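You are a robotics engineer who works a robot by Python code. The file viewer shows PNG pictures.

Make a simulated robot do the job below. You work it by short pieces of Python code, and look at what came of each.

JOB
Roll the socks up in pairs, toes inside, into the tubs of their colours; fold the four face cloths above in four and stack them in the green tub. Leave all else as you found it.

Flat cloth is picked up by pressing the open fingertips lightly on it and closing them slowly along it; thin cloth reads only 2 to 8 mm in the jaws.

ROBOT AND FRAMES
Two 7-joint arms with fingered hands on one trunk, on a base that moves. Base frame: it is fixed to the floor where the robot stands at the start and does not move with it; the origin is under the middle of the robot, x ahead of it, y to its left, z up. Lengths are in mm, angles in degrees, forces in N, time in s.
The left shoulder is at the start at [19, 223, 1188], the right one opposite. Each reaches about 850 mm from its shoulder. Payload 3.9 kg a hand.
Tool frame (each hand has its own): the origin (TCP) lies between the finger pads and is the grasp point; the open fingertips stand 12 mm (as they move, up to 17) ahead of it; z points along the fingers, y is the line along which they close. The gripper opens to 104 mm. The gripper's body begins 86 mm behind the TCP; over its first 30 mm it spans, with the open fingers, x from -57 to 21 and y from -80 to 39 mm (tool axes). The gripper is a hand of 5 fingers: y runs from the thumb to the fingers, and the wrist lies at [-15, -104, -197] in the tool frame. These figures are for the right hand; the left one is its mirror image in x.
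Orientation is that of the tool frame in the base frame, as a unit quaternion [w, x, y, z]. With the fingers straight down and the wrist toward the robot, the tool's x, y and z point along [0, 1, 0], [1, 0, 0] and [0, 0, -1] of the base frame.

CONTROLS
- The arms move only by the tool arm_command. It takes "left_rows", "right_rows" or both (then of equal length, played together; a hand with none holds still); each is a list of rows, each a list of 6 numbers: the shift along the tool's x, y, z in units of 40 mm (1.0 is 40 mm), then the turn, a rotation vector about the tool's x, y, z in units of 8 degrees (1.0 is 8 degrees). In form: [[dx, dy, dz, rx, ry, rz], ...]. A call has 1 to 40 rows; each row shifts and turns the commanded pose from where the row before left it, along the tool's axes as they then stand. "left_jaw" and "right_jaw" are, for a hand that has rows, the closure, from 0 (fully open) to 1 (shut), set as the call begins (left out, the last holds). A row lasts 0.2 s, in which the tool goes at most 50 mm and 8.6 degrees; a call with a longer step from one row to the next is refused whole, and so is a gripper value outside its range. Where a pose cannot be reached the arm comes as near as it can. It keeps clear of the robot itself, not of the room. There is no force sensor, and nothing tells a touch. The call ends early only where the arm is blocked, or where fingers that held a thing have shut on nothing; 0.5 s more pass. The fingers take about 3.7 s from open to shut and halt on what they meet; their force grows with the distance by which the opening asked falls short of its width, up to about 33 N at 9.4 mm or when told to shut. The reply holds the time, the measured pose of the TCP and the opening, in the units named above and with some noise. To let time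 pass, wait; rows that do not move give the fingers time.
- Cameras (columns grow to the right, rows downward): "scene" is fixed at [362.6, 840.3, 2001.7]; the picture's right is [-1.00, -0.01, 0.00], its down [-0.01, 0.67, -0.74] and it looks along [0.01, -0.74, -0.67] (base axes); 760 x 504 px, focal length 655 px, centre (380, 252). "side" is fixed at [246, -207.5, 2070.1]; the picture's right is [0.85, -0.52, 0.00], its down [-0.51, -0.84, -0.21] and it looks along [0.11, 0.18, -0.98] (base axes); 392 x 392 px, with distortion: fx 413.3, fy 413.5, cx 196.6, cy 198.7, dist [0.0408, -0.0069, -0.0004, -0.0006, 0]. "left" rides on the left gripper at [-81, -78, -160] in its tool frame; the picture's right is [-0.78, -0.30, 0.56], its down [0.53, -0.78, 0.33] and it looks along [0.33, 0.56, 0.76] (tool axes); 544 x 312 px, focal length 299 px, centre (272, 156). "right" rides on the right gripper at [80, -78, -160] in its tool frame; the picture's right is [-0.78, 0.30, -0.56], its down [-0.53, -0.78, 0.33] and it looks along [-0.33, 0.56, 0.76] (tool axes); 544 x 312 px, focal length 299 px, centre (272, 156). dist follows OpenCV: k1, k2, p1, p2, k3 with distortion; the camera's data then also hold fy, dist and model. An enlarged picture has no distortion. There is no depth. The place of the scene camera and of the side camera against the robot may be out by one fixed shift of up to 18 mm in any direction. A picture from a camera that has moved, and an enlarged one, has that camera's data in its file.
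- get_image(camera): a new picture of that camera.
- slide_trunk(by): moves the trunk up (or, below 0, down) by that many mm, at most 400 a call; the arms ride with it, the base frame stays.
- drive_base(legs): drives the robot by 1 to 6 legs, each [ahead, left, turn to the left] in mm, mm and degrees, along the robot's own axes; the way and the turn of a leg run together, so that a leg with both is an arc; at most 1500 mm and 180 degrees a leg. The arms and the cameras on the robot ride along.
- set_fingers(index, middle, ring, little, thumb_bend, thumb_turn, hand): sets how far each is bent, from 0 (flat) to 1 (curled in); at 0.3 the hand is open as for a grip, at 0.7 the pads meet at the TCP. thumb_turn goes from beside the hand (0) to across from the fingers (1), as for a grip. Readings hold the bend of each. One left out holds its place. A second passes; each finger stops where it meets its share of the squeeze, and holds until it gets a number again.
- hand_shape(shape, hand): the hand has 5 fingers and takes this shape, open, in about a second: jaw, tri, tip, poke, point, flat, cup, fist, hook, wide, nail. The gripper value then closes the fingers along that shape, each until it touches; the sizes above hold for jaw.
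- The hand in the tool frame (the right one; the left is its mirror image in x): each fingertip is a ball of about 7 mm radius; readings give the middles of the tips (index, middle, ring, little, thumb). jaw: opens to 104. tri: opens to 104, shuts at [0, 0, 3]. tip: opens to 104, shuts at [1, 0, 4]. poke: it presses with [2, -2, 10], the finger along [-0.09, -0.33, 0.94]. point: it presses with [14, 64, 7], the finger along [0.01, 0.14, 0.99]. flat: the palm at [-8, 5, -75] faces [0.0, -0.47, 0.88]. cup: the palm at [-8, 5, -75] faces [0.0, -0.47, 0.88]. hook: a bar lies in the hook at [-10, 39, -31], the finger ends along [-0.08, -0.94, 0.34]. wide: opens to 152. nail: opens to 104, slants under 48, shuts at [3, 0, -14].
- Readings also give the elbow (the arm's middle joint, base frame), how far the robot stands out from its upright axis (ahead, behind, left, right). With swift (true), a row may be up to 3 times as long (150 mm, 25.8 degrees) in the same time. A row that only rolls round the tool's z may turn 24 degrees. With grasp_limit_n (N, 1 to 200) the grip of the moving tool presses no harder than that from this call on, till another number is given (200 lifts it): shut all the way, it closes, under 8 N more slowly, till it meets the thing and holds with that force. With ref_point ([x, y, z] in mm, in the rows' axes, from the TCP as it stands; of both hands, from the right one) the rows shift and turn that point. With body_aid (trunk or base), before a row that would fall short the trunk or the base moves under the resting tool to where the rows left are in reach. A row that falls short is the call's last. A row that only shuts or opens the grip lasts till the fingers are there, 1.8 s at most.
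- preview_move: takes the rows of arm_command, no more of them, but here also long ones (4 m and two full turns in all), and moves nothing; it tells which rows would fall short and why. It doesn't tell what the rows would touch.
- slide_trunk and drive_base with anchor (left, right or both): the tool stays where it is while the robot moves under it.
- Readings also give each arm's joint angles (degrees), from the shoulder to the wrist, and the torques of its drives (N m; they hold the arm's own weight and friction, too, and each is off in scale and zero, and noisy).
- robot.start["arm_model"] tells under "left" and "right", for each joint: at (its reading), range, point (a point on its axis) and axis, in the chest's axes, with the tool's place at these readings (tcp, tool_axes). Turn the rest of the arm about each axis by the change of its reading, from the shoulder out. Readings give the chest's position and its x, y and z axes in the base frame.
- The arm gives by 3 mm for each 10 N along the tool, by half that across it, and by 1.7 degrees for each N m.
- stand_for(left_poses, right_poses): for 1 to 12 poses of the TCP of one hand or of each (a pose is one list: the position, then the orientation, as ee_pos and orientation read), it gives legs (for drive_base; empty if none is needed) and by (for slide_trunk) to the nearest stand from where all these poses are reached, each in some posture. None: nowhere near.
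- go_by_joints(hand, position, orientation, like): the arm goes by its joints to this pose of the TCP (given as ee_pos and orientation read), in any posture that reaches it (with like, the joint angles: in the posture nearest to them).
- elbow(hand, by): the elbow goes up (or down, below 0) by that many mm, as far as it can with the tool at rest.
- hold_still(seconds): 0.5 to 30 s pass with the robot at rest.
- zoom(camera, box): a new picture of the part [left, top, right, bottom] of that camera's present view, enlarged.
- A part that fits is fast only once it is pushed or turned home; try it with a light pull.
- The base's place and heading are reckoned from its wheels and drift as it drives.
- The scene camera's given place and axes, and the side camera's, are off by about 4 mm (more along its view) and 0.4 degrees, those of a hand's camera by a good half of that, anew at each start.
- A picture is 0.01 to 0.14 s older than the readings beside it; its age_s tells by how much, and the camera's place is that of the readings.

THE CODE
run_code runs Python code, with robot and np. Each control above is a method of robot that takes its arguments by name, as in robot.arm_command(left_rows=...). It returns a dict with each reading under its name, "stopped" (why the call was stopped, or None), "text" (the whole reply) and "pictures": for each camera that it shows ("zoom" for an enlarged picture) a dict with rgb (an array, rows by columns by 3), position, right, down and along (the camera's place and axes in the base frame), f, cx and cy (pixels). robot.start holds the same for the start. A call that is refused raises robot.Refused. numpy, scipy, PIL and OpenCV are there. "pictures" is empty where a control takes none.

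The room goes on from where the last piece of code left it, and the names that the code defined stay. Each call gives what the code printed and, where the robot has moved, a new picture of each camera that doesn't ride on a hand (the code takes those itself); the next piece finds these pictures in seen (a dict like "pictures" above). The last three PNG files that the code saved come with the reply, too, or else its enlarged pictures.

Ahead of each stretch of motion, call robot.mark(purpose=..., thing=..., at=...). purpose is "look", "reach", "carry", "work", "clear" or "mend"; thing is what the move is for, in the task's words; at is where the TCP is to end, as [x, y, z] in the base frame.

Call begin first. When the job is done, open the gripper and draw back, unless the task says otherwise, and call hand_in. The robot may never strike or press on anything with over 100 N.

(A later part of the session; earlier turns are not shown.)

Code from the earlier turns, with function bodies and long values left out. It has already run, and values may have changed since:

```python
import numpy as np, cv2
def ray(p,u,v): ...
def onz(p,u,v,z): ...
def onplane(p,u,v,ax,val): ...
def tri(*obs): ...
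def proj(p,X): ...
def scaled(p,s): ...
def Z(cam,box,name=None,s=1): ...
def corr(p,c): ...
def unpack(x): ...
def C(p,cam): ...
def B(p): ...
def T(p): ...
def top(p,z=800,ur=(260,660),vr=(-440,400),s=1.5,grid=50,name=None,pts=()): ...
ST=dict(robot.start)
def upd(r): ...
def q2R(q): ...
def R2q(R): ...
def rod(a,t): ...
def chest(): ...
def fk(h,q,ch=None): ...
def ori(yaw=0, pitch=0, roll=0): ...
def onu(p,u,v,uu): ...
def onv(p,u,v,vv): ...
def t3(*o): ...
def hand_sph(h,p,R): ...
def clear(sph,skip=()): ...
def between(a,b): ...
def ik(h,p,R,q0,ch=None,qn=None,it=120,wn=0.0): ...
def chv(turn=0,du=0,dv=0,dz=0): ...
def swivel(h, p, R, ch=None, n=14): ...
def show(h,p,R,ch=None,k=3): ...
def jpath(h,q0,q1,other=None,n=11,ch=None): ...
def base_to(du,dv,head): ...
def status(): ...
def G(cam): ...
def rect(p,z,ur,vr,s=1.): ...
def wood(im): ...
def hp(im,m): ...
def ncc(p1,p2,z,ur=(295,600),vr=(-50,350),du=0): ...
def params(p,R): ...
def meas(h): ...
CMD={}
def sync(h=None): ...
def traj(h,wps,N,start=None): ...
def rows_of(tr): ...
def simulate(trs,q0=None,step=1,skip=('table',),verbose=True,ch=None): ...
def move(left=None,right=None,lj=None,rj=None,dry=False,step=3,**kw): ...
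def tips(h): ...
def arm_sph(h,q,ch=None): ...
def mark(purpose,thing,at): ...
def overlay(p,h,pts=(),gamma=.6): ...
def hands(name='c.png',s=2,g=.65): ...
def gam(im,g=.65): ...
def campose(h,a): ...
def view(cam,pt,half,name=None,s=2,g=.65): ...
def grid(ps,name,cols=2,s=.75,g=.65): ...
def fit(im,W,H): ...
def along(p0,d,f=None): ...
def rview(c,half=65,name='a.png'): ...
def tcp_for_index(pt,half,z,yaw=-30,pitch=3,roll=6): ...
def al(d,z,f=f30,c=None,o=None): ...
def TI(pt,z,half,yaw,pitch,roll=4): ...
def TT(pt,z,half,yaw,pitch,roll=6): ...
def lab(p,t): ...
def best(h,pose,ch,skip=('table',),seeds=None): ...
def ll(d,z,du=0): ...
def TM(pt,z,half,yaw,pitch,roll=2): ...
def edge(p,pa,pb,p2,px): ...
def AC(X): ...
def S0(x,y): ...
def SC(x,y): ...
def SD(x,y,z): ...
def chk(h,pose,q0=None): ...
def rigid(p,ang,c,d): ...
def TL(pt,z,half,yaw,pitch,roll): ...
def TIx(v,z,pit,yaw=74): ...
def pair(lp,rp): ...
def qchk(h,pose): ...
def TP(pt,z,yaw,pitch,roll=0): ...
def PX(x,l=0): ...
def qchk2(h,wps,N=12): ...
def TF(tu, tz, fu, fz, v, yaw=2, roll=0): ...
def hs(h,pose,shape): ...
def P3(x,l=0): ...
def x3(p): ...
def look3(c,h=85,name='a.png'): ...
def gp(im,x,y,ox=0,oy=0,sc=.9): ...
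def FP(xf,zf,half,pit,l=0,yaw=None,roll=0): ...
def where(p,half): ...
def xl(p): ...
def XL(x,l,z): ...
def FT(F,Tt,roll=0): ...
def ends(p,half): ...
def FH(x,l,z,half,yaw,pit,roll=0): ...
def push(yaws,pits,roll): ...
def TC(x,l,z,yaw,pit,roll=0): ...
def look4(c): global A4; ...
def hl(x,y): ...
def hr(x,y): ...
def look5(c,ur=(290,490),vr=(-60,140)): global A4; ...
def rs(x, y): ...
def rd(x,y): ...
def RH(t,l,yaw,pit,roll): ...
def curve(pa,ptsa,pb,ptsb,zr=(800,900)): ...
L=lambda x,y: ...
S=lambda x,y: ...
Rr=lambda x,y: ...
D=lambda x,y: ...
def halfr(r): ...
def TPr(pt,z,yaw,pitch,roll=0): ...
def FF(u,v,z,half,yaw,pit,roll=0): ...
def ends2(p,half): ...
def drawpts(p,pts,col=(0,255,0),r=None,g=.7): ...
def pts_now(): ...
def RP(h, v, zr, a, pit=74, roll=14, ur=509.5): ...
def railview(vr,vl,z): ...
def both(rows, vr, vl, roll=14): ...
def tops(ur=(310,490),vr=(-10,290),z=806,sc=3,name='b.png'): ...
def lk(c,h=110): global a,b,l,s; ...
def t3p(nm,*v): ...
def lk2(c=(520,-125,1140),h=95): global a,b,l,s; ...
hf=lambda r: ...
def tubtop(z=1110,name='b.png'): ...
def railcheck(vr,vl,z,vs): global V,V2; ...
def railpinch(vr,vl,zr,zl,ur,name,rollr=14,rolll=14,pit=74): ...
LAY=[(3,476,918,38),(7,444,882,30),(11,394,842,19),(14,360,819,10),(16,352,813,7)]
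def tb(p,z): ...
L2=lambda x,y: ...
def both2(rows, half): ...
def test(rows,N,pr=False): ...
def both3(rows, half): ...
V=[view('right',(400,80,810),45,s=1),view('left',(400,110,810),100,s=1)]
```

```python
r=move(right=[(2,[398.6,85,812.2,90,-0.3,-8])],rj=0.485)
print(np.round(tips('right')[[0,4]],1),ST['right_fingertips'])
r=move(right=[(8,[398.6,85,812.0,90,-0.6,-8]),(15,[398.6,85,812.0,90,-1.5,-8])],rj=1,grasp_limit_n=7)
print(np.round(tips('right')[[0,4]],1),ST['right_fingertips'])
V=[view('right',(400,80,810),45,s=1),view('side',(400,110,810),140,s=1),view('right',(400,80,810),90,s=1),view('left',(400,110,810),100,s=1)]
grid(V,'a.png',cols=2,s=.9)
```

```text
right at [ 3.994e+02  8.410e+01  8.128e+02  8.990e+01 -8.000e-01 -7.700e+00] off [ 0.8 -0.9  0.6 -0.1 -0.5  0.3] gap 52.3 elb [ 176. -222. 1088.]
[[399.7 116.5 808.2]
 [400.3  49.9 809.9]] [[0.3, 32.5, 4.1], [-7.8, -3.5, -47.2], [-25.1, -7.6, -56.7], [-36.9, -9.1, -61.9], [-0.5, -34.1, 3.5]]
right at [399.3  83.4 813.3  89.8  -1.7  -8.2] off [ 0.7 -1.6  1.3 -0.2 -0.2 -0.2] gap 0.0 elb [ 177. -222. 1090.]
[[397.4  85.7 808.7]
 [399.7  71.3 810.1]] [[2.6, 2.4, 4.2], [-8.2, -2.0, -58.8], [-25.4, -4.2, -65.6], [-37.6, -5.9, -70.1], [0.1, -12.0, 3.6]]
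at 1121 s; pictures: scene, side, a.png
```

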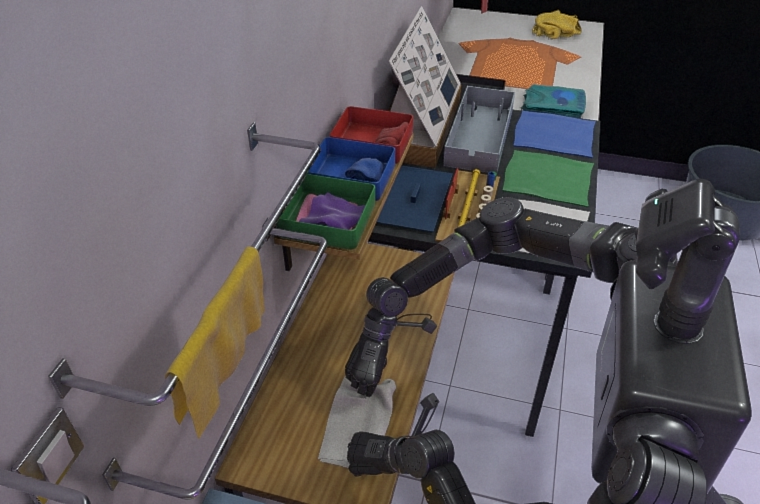

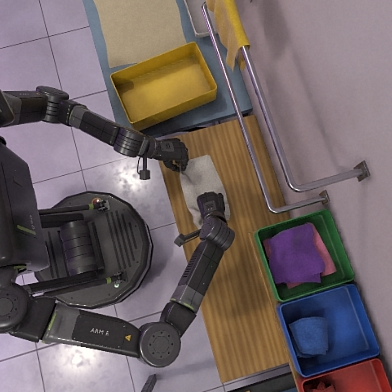

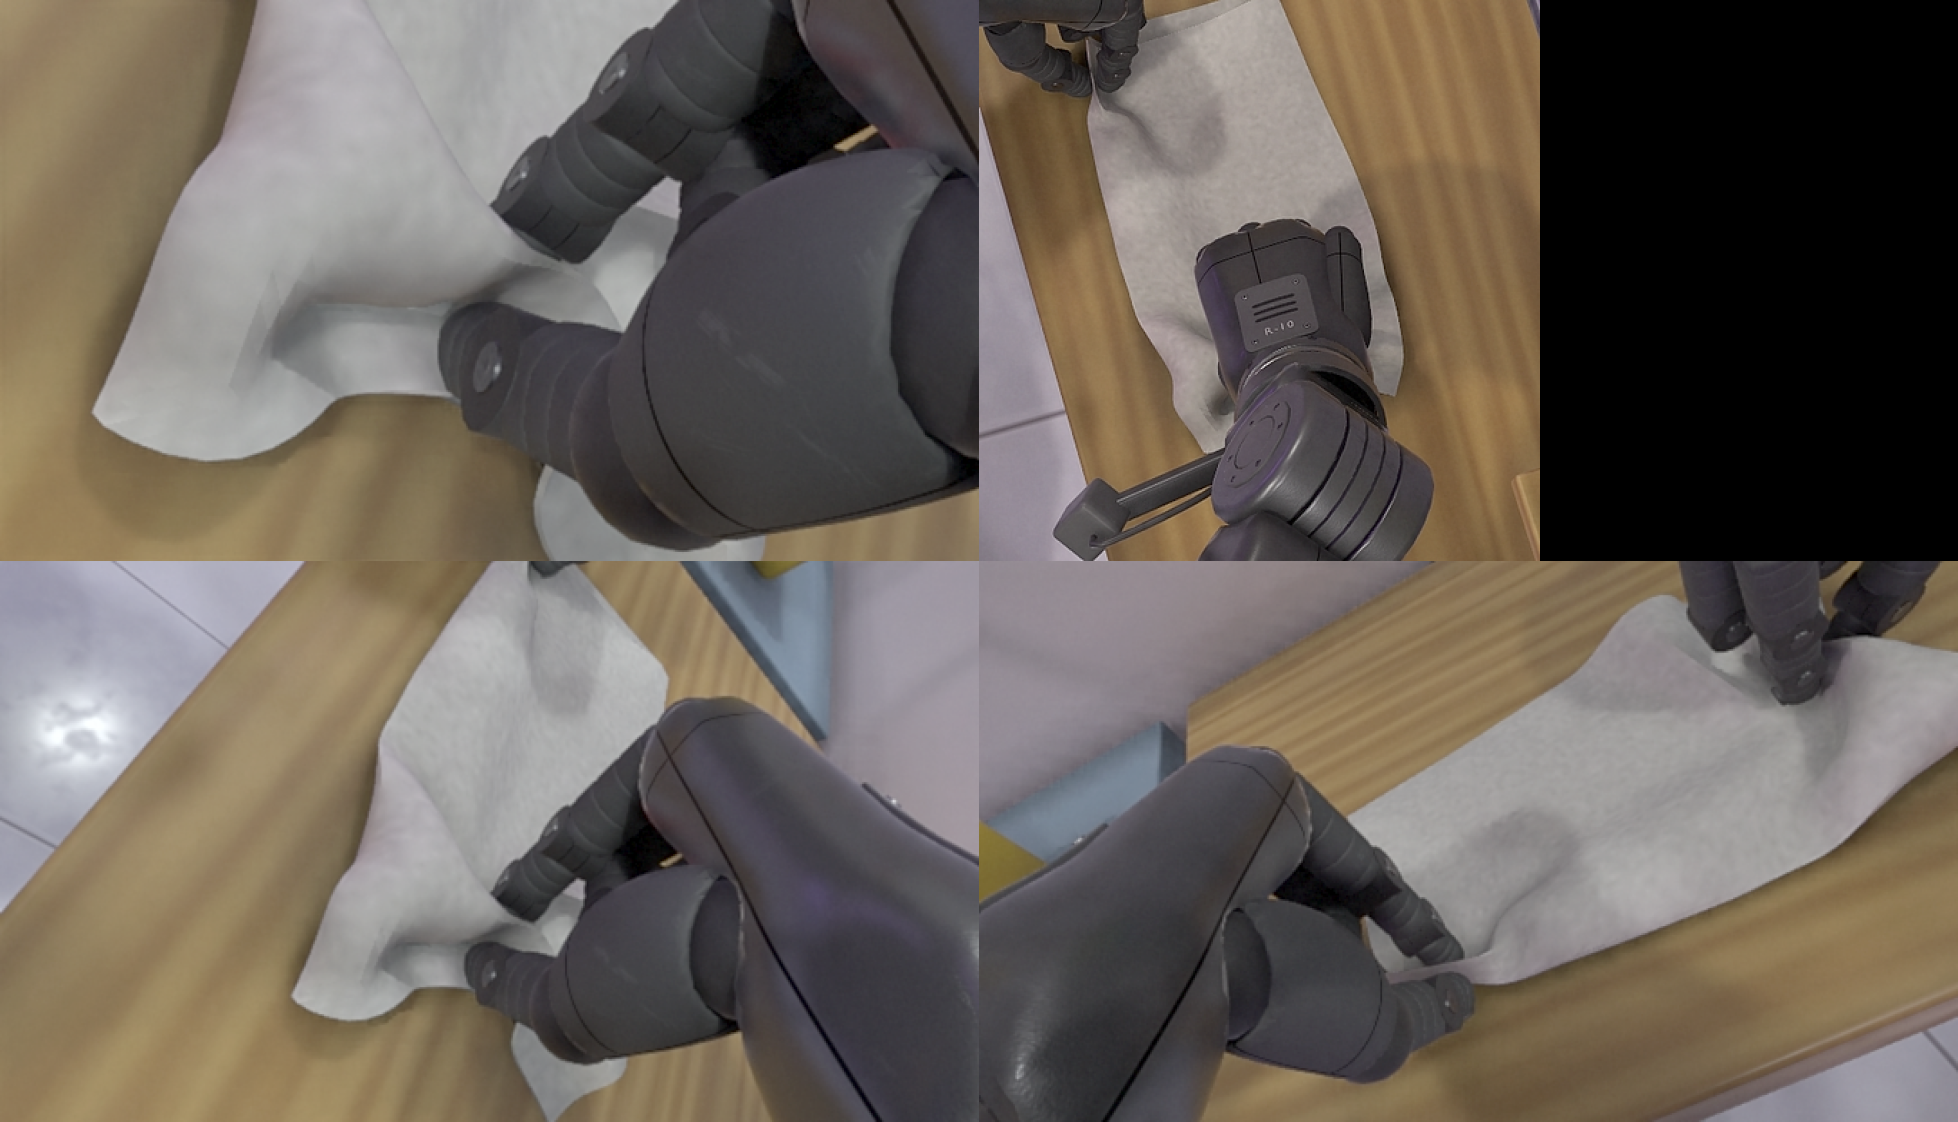

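```python
mark('work','white face cloth',[399,220,823])
r=move(right=[(3,[398.6,92,834,90,-1.5,-8]),(7,[398.6,121,855,90,-3,-6])])
print(np.round(tips('right')[[0,4]],1))
V=[view('scene',(400,110,830),110,s=1),view('side',(400,130,820),140,s=1),view('left',(400,130,830),110,s=1),view('right',(395,100,830),90,s=1)]
grid(V,'a.png',cols=2,s=.9)
cL=CMD['left'].copy()
WL=[(4,cL+[-9,0,0,0,0,0]),(7,cL+[-14,4,24,-2,2,0]),(12,[335,300,900,-6,16,-14]),(19,[345,400,1020,-14,38,-16])]
WR=[(6,[398.6,125,856,90,-4,-6]),(9,[398.6,145,858,90,-8,-5]),(13,[398.6,180,847,90,-15,-3]),(19,[398.6,220,823,90,-22,0])]
trs=move(left=WL,right=WR,dry=True,step=2)
```

```text
right at [399.8 119.7 854.7  90.   -3.   -5.8] off [ 1.2 -1.3 -0.3 -0.  -0.   0.2] gap 0.0 elb [ 197. -198. 1113.]
[[397.6 121.9 850.1]
 [400.  107.6 851.7]]
max step 29.8 4.6
 0 l [ 21  24 -41 112   8 -70  53] e0 [(50, 'tray', 'fore'), (71, 'ltable', 'kn')] | r [ 77  29 -90  81  99 -51 -48] e0 [(46, 'shelf', 'wrist'), (58, 'tubs', 'wrist')] | (50, 'kn', 'fm')
 2 l [ 20  24 -41 113   7 -70  53] e0 [(52, 'tray', 'fore'), (71, 'ltable', 'kn')] | r [ 77  29 -91  81  99 -51 -48] e0 [(47, 'shelf', 'wrist'), (59, 'tubs', 'wrist')] | (50, 'kn', 'fm')
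 4 l [ 20  25 -41 114   7 -70  53] e0 [(56, 'tray', 'fore'), (71, 'ltable', 'kn')] | r [ 77  29 -91  80  98 -51 -48] e0 [(49, 'shelf', 'wrist'), (61, 'tubs', 'wrist')] | (51, 'kn', 'fm')
 6 l [ 20  26 -41 116   8 -71  52] e0 [(63, 'tray', 'fore'), (77, 'ltable', 'kn')] | r [ 77  28 -91  80  98 -52 -47] e0 [(52, 'shelf', 'wrist'), (63, 'tubs', 'fore')] | (47, 'fm', 'fm')
 8 l [ 20  28 -40 120  10 -71  51] e0 [(65, 'tray', 'palm'), (85, 'ltable', 'lit')] | r [ 79  25 -92  79  97 -53 -44] e0 [(61, 'shelf', 'fore'), (70, 'tubs', 'fore')] | (39, 'fm', 'fm')
10 l [ 20  33 -37 124  14 -69  50] e0 [(52, 'tray', 'kn'), (87, 'ltable', 'lit')] | r [ 80  21 -94  76  95 -55 -41] e0 [(76, 'shelf', 'fore'), (78, 'lrail2', 'wrist')] | (53, 'fm', 'fm')
12 l [ 19  40 -32 128  19 -66  48] e0 [(51, 'tray', 'kn'), (92, 'ltable', 'thm')] | r [ 81  15 -96  72  95 -58 -38] e0 [(76, 'lrail2', 'wrist'), (90, 'shelf', 'fore')] | (70, 'fm', 'kn')
14 l [ 16  48 -26 131  25 -57  47] e0 [(51, 'tray', 'thm'), (106, 'ltable', 'thm')] | r [ 81  10 -97  67  94 -60 -37] e0 [(76, 'lrail2', 'wrist'), (103, 'shelf', 'fore')] | (105, 'fm', 'palm')
16 l [ 10  59 -17 132  32 -41  45] e0 [(70, 'tray', 'thm'), (138, 'ltable', 'thm')] | r [ 81   4 -98  60  95 -62 -37] e0 [(77, 'lrail2', 'wrist'), (102, 'ltable', 'lit')] | (134, 'fm', 'heel')
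18 l [  3  68  -9 131  37 -27  44] e0 [(95, 'tray', 'thm'), (131, 'lrail2', 'lit')] | r [ 80   0 -98  54  95 -64 -38] e0 [(80, 'lrail2', 'wrist'), (88, 'ltable', 'lit')] | (155, 'fm', 'wrist')
19 l [  2  69  -8 130  38 -25  44] e0 [(99, 'tray', 'thm'), (129, 'lrail2', 'lit')] | r [ 80  -1 -99  53  95 -64 -38] e0 [(80, 'lrail2', 'wrist'), (85, 'ltable', 'lit')] | (157, 'fm', 'wrist')
every row is in reach
left fingertips at the last pose, as now bent (base frame): [[443.0, 290.0, 1020.0], [421.0, 334.0, 1060.0], [428.0, 350.0, 1061.0], [433.0, 363.0, 1063.0], [434.0, 298.0, 1012.0]]
right fingertips at the last pose, as now bent (base frame): [[440.0, 108.0, 818.0], [456.0, 123.0, 878.0], [473.0, 119.0, 885.0], [484.0, 116.0, 890.0], [440.0, 94.0, 825.0]]
at 1123 s; pictures: scene, side, a.png
```

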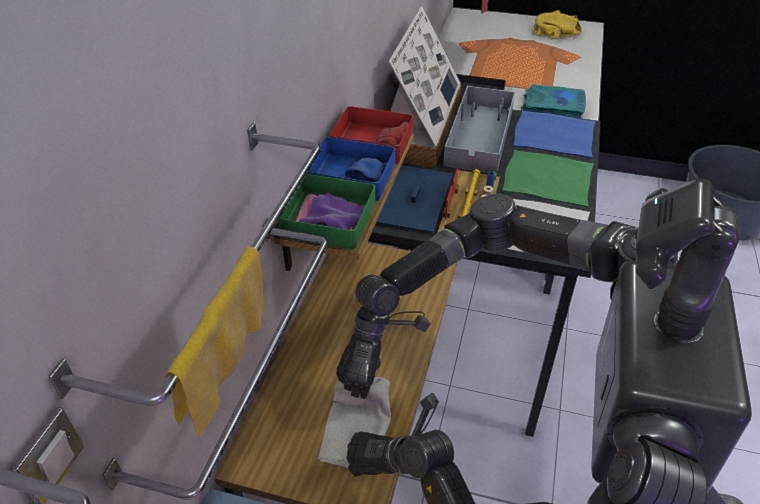

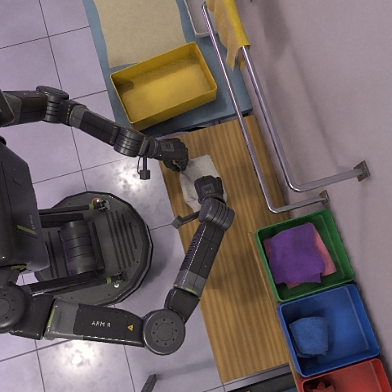

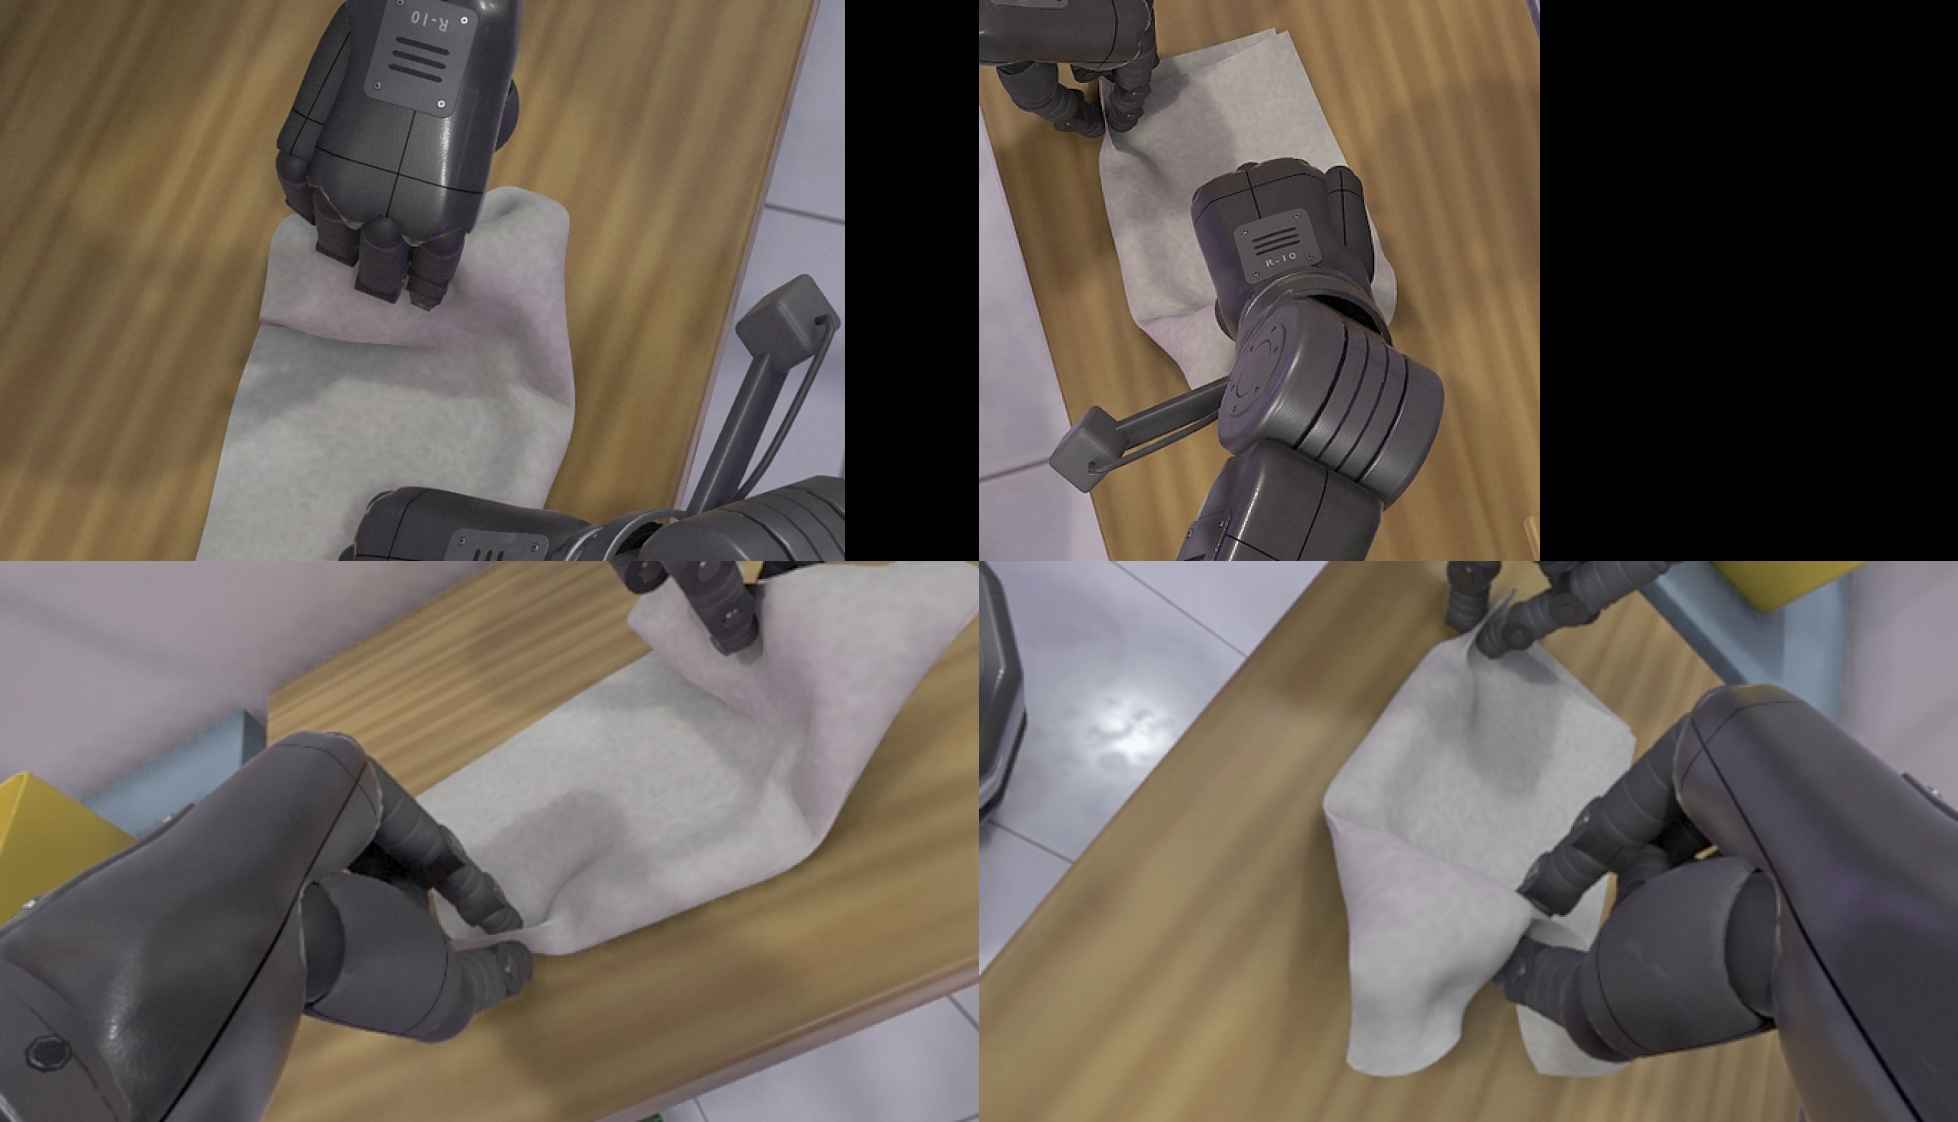

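```python
import inspect
status()
print(CMD)
print(WL); print(WR)
print(LAY)
```

```text
left tcp [353.3 239.4 813.9] gap 0.0 q [ 21  24 -41 112   8 -70  52] elb [ 23. 511. 908.] [(31, 'table', 'thm'), (50, 'tray', 'fore'), (70, 'ltable', 'kn')]
right tcp [399.8 119.7 854.7] gap 0.0 q [ 77  29 -90  80  99 -51 -48] elb [ 197. -198. 1113.] [(45, 'shelf', 'wrist'), (57, 'tubs', 'wrist'), (77, 'table', 'fm')]
t 1123.1 base [-112.4  165.8] -15.1 chest z 1189.7 stopped None
{'left': array([352.        , 237.72576569, 813.        ,   0.        ,
         7.        , -14.        ]), 'right': array([398.6, 121. , 855. ,  90. ,  -3. ,  -6. ])}
[(4, array([343.        , 237.72576569, 813.        ,   0.        ,
         7.        , -14.        ])), (7, array([338.        , 241.72576569, 837.        ,  -2.        ,
         9.        , -14.        ])), (12, [335, 300, 900, -6, 16, -14]), (19, [345, 400, 1020, -14, 38, -16])]
[(6, [398.6, 125, 856, 90, -4, -6]), (9, [398.6, 145, 858, 90, -8, -5]), (13, [398.6, 180, 847, 90, -15, -3]), (19, [398.6, 220, 823, 90, -22, 0])]
[(3, 476, 918, 38), (7, 444, 882, 30), (11, 394, 842, 19), (14, 360, 819, 10), (16, 352, 813, 7)]
at 1123 s; pictures: none, as the robot has not moved
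```

```python
tops(ur=(310,490),vr=(-10,290),z=806)
V=[view('scene',(398,150,830),120,s=1),view('side',(398,150,830),140,s=1),view('left',(398,150,830),110,s=1),view('right',(398,150,830),100,s=1)]
grid(V,'a.png',cols=2,s=.9)
move(left=WL,right=WR,dry=True);
```

```text
max step 29.8 4.6
 0 l [ 21  24 -41 112   8 -70  53] e0 [(50, 'tray', 'fore'), (71, 'ltable', 'kn')] | r [ 77  29 -90  81  99 -51 -48] e0 [(46, 'shelf', 'wrist'), (58, 'tubs', 'wrist')] | (50, 'kn', 'fm')
 3 l [ 20  24 -41 113   7 -70  53] e0 [(54, 'tray', 'fore'), (71, 'ltable', 'kn')] | r [ 77  29 -91  81  99 -51 -48] e0 [(48, 'shelf', 'wrist'), (60, 'tubs', 'wrist')] | (51, 'kn', 'fm')
 6 l [ 20  26 -41 116   8 -71  52] e0 [(63, 'tray', 'fore'), (77, 'ltable', 'kn')] | r [ 77  28 -91  80  98 -52 -47] e0 [(52, 'shelf', 'wrist'), (63, 'tubs', 'fore')] | (47, 'fm', 'fm')
 9 l [ 20  30 -38 122  12 -70  51] e0 [(60, 'tray', 'palm'), (85, 'ltable', 'lit')] | r [ 80  23 -93  78  96 -54 -42] e0 [(69, 'shelf', 'fore'), (77, 'tubs', 'fore')] | (43, 'fm', 'fm')
12 l [ 19  40 -32 128  19 -66  48] e0 [(51, 'tray', 'kn'), (92, 'ltable', 'thm')] | r [ 81  15 -96  72  95 -58 -38] e0 [(76, 'lrail2', 'wrist'), (90, 'shelf', 'fore')] | (70, 'fm', 'kn')
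15 l [ 13  54 -21 132  29 -49  46] e0 [(56, 'tray', 'thm'), (121, 'ltable', 'thm')] | r [ 81   7 -97  63  94 -61 -37] e0 [(76, 'lrail2', 'wrist'), (111, 'shelf', 'fore')] | (119, 'fm', 'heel')
18 l [  3  68  -9 131  37 -27  44] e0 [(95, 'tray', 'thm'), (131, 'lrail2', 'lit')] | r [ 80   0 -98  54  95 -64 -38] e0 [(80, 'lrail2', 'wrist'), (88, 'ltable', 'lit')] | (155, 'fm', 'wrist')
19 l [  2  69  -8 130  38 -25  44] e0 [(99, 'tray', 'thm'), (129, 'lrail2', 'lit')] | r [ 80  -1 -99  53  95 -64 -38] e0 [(80, 'lrail2', 'wrist'), (85, 'ltable', 'lit')] | (157, 'fm', 'wrist')
every row is in reach
left fingertips at the last pose, as now bent (base frame): [[443.0, 290.0, 1020.0], [421.0, 334.0, 1060.0], [428.0, 350.0, 1061.0], [433.0, 363.0, 1063.0], [434.0, 298.0, 1012.0]]
right fingertips at the last pose, as now bent (base frame): [[440.0, 108.0, 818.0], [456.0, 123.0, 878.0], [473.0, 119.0, 885.0], [484.0, 116.0, 890.0], [440.0, 94.0, 825.0]]
at 1123 s; pictures: scene, side, b.png, a.png
```

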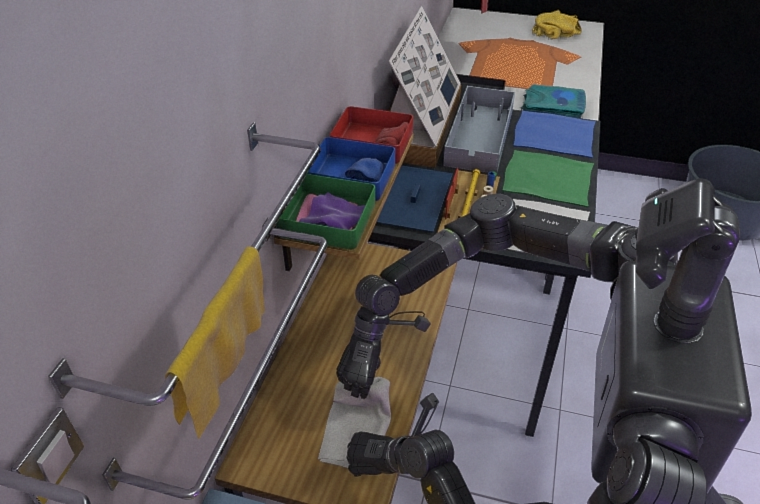

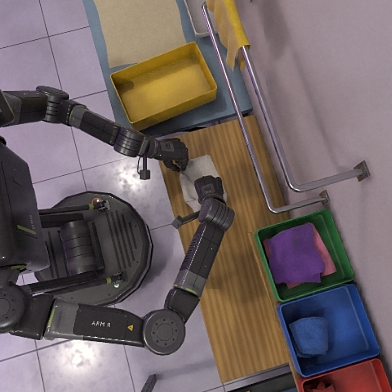

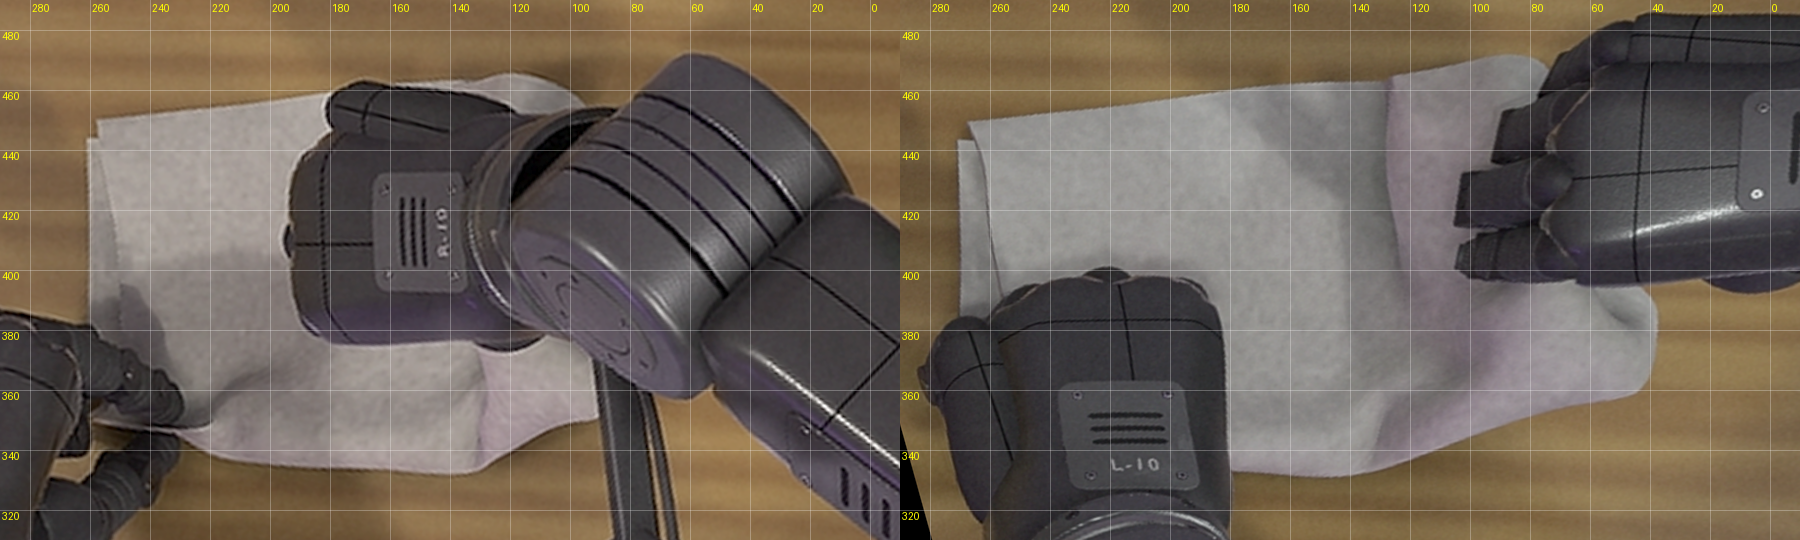

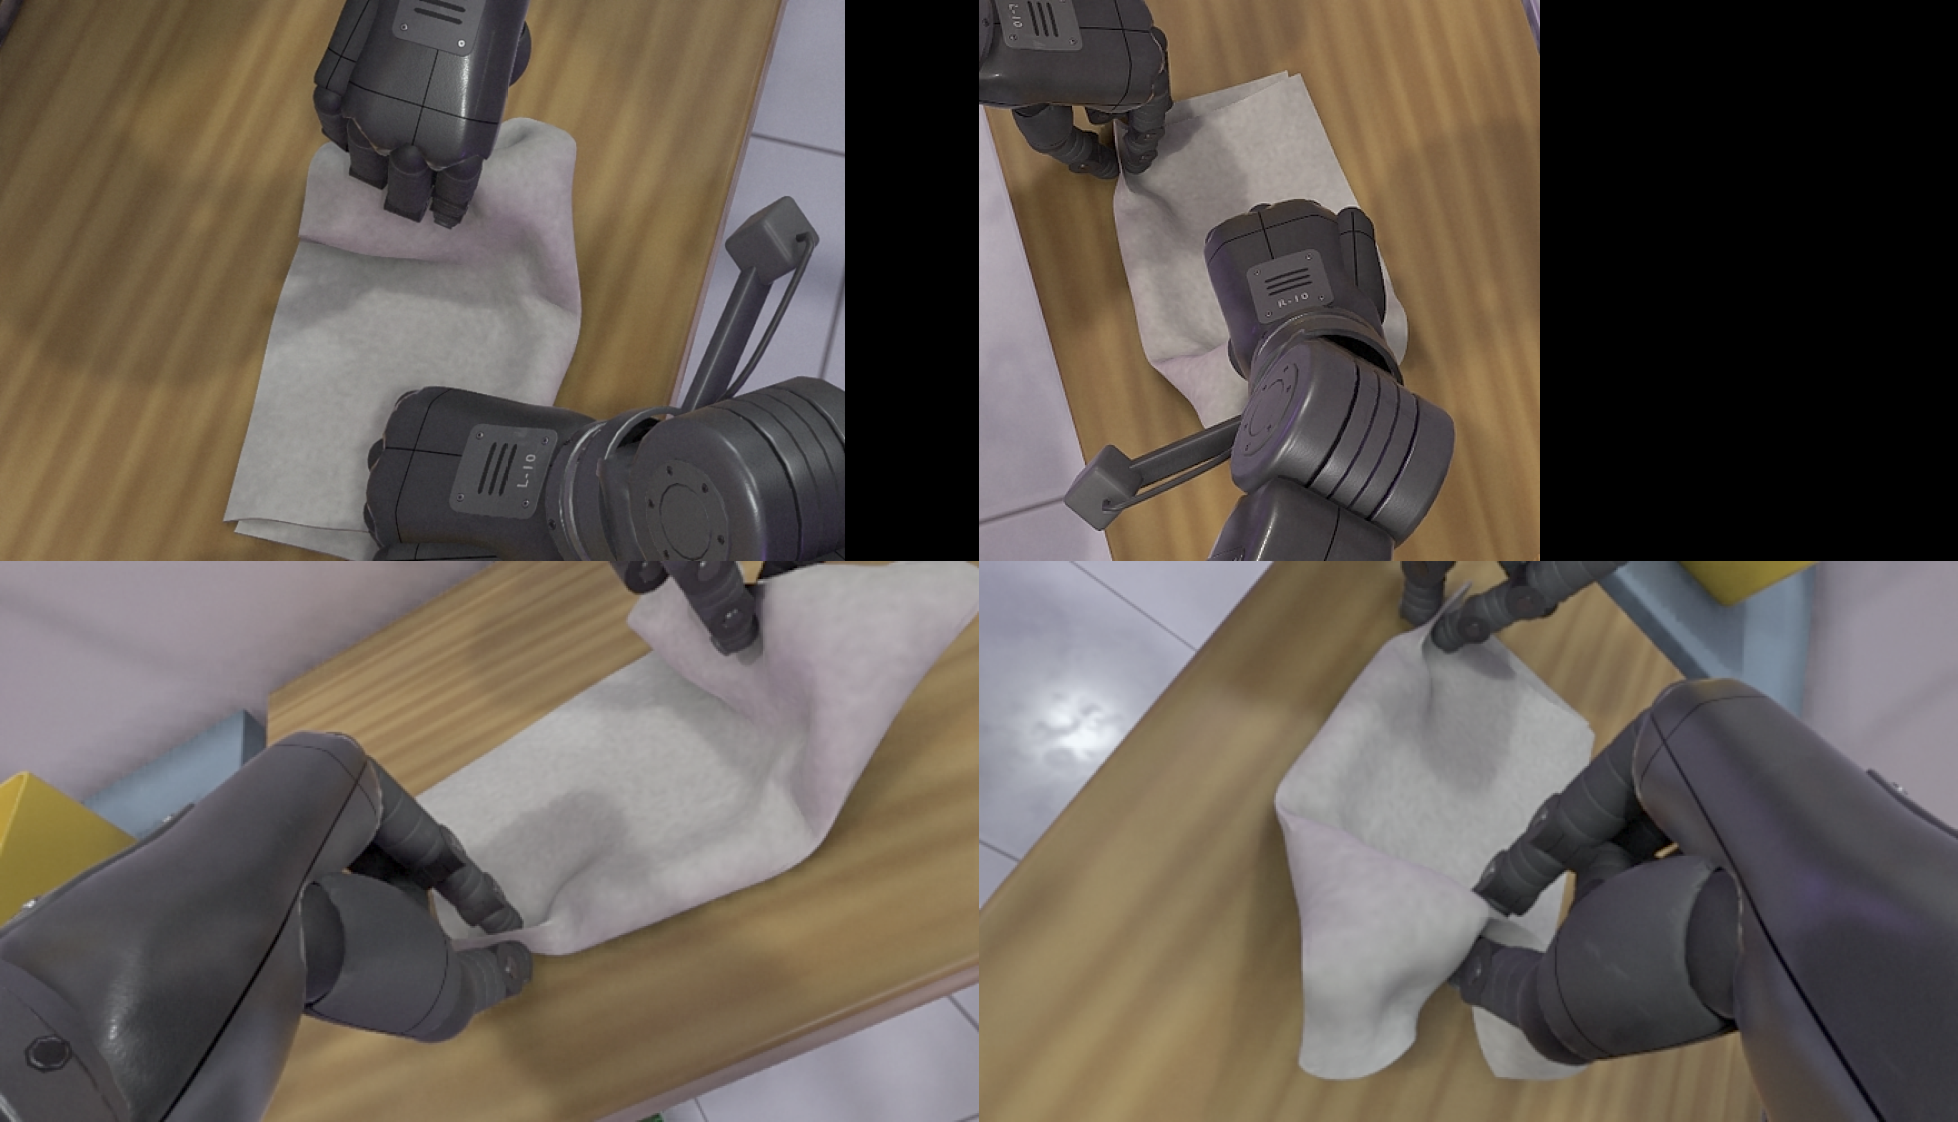

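```python
mark('work','white face cloth',[398.6,220,823])
r=move(left=WL,right=WR,lj=0.66)
tops(ur=(310,490),vr=(60,300),z=808,sc=4)
V=[view('scene',(398,200,815),100,s=1),view('side',(398,200,815),120,s=1),view('left',(398,200,815),110,s=1),view('right',(398,200,815),100,s=1)]
grid(V,'a.png',cols=2,s=.9);a,s,l,b=V
```

```text
left at [ 346.6  401.3 1019.6  -13.8   37.7  -16.1] off [ 1.6  1.3 -0.4  0.2 -0.3 -0.1] gap 37.7 elb [ -70.  691. 1066.]
right at [ 3.989e+02  2.193e+02  8.228e+02  9.020e+01 -2.220e+01  4.000e-01] off [ 0.3 -0.7 -0.2  0.2 -0.2  0.4] gap 0.0 elb [ 229.  -34. 1118.]
at 1128 s; pictures: scene, side, b.png, a.png
```

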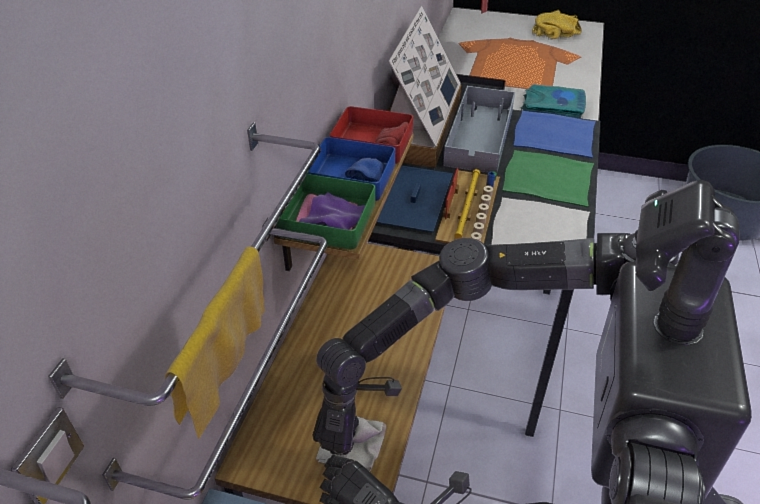

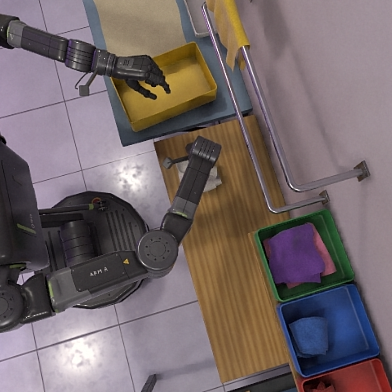

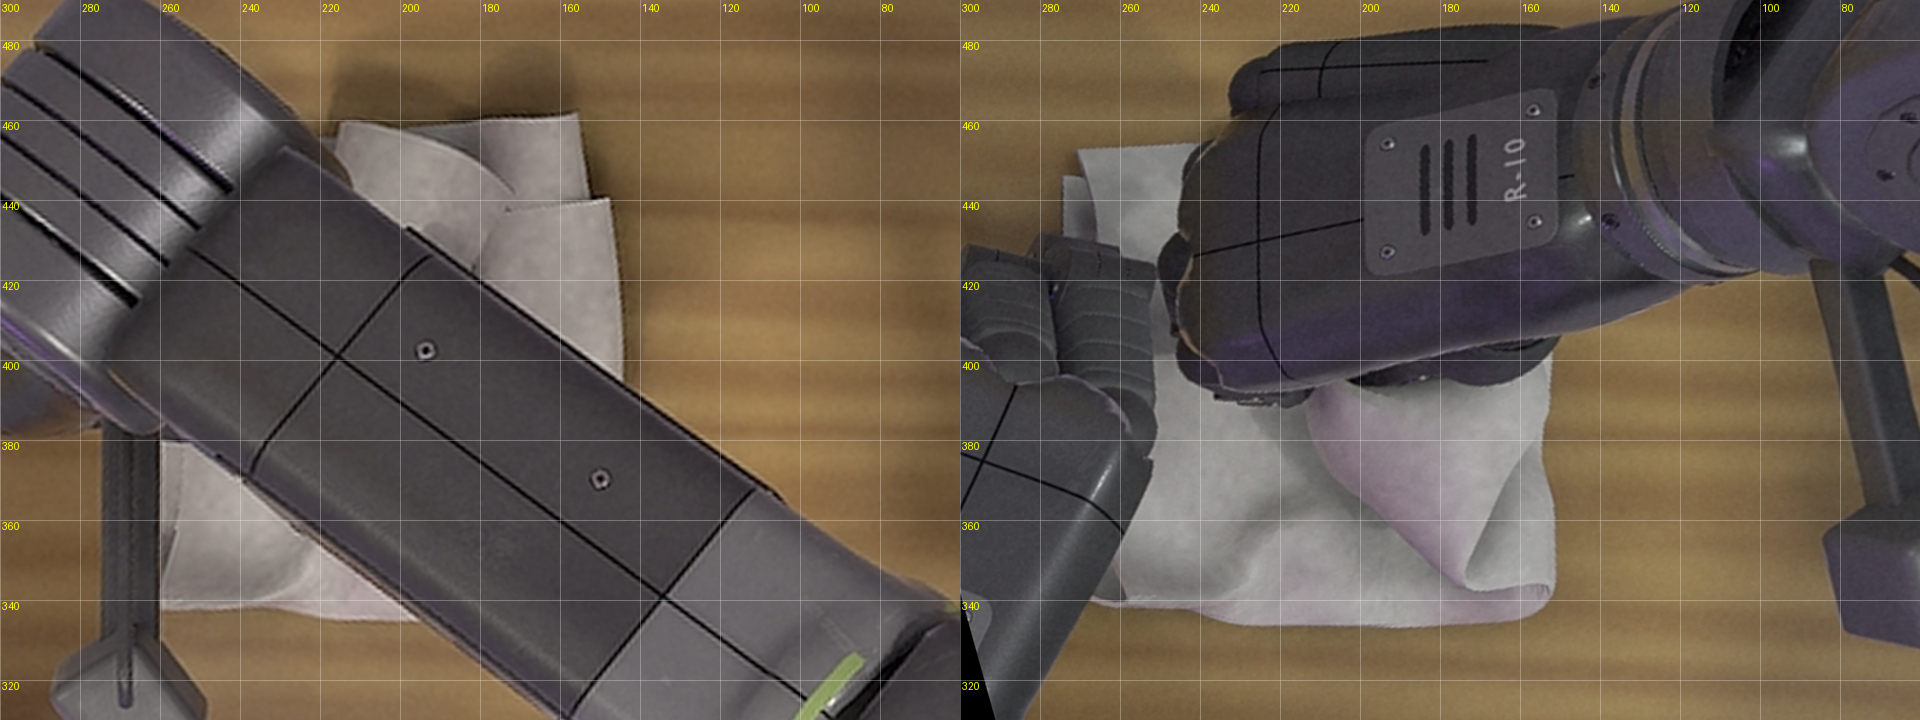

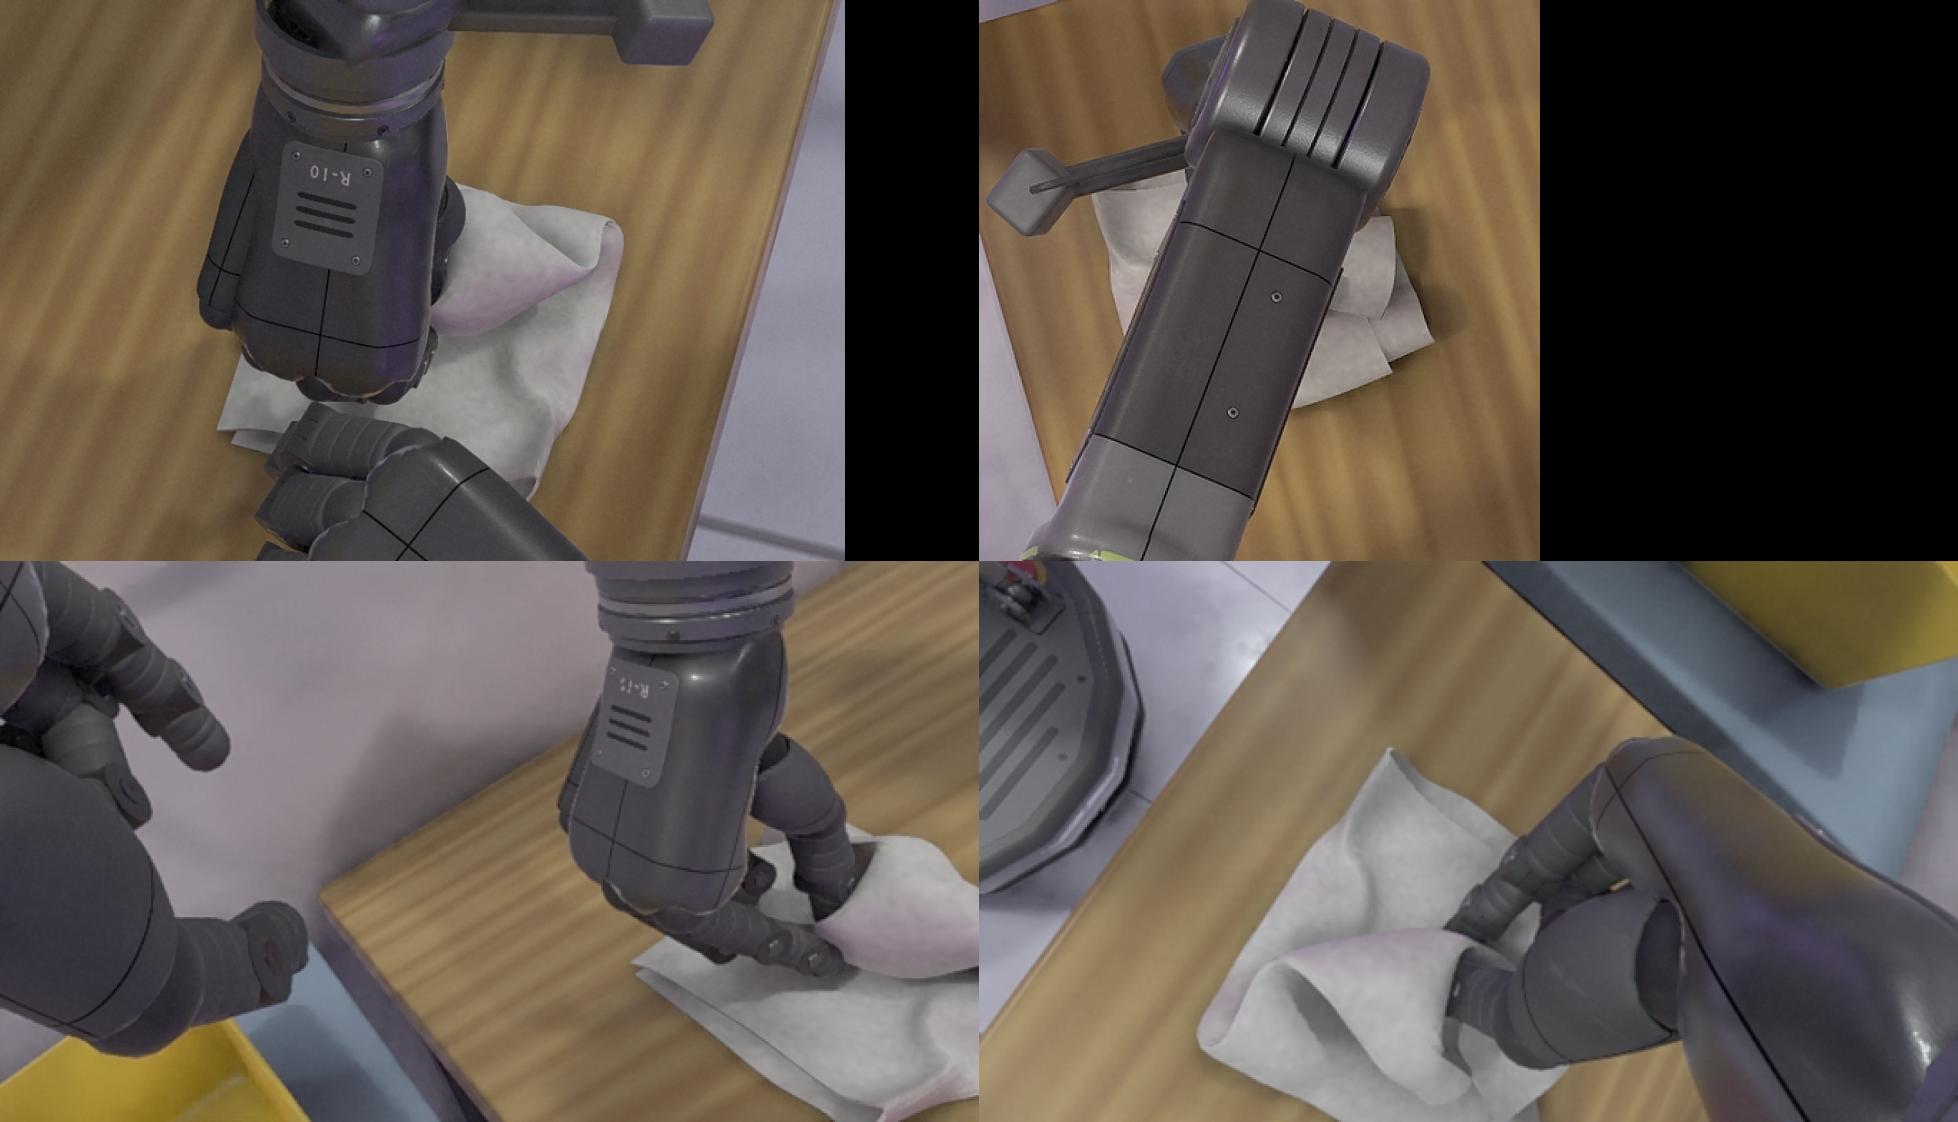

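```python
V=[view('right',(385,190,815),62,s=1),view('left',(385,190,815),62,s=1),view('scene',(385,190,815),60,s=1),view('side',(420,190,815),60,s=1)]
grid(V,'a.png',cols=2,s=.9);b,l,a,s=V
print(np.round(tips('right'),1))
```

```text
[[396.2 220.  818. ]
 [407.5 239.6 878. ]
 [424.7 240.2 885. ]
 [436.9 240.3 889.7]
 [398.8 206.9 824. ]]
at 1128 s; pictures: a.png
```

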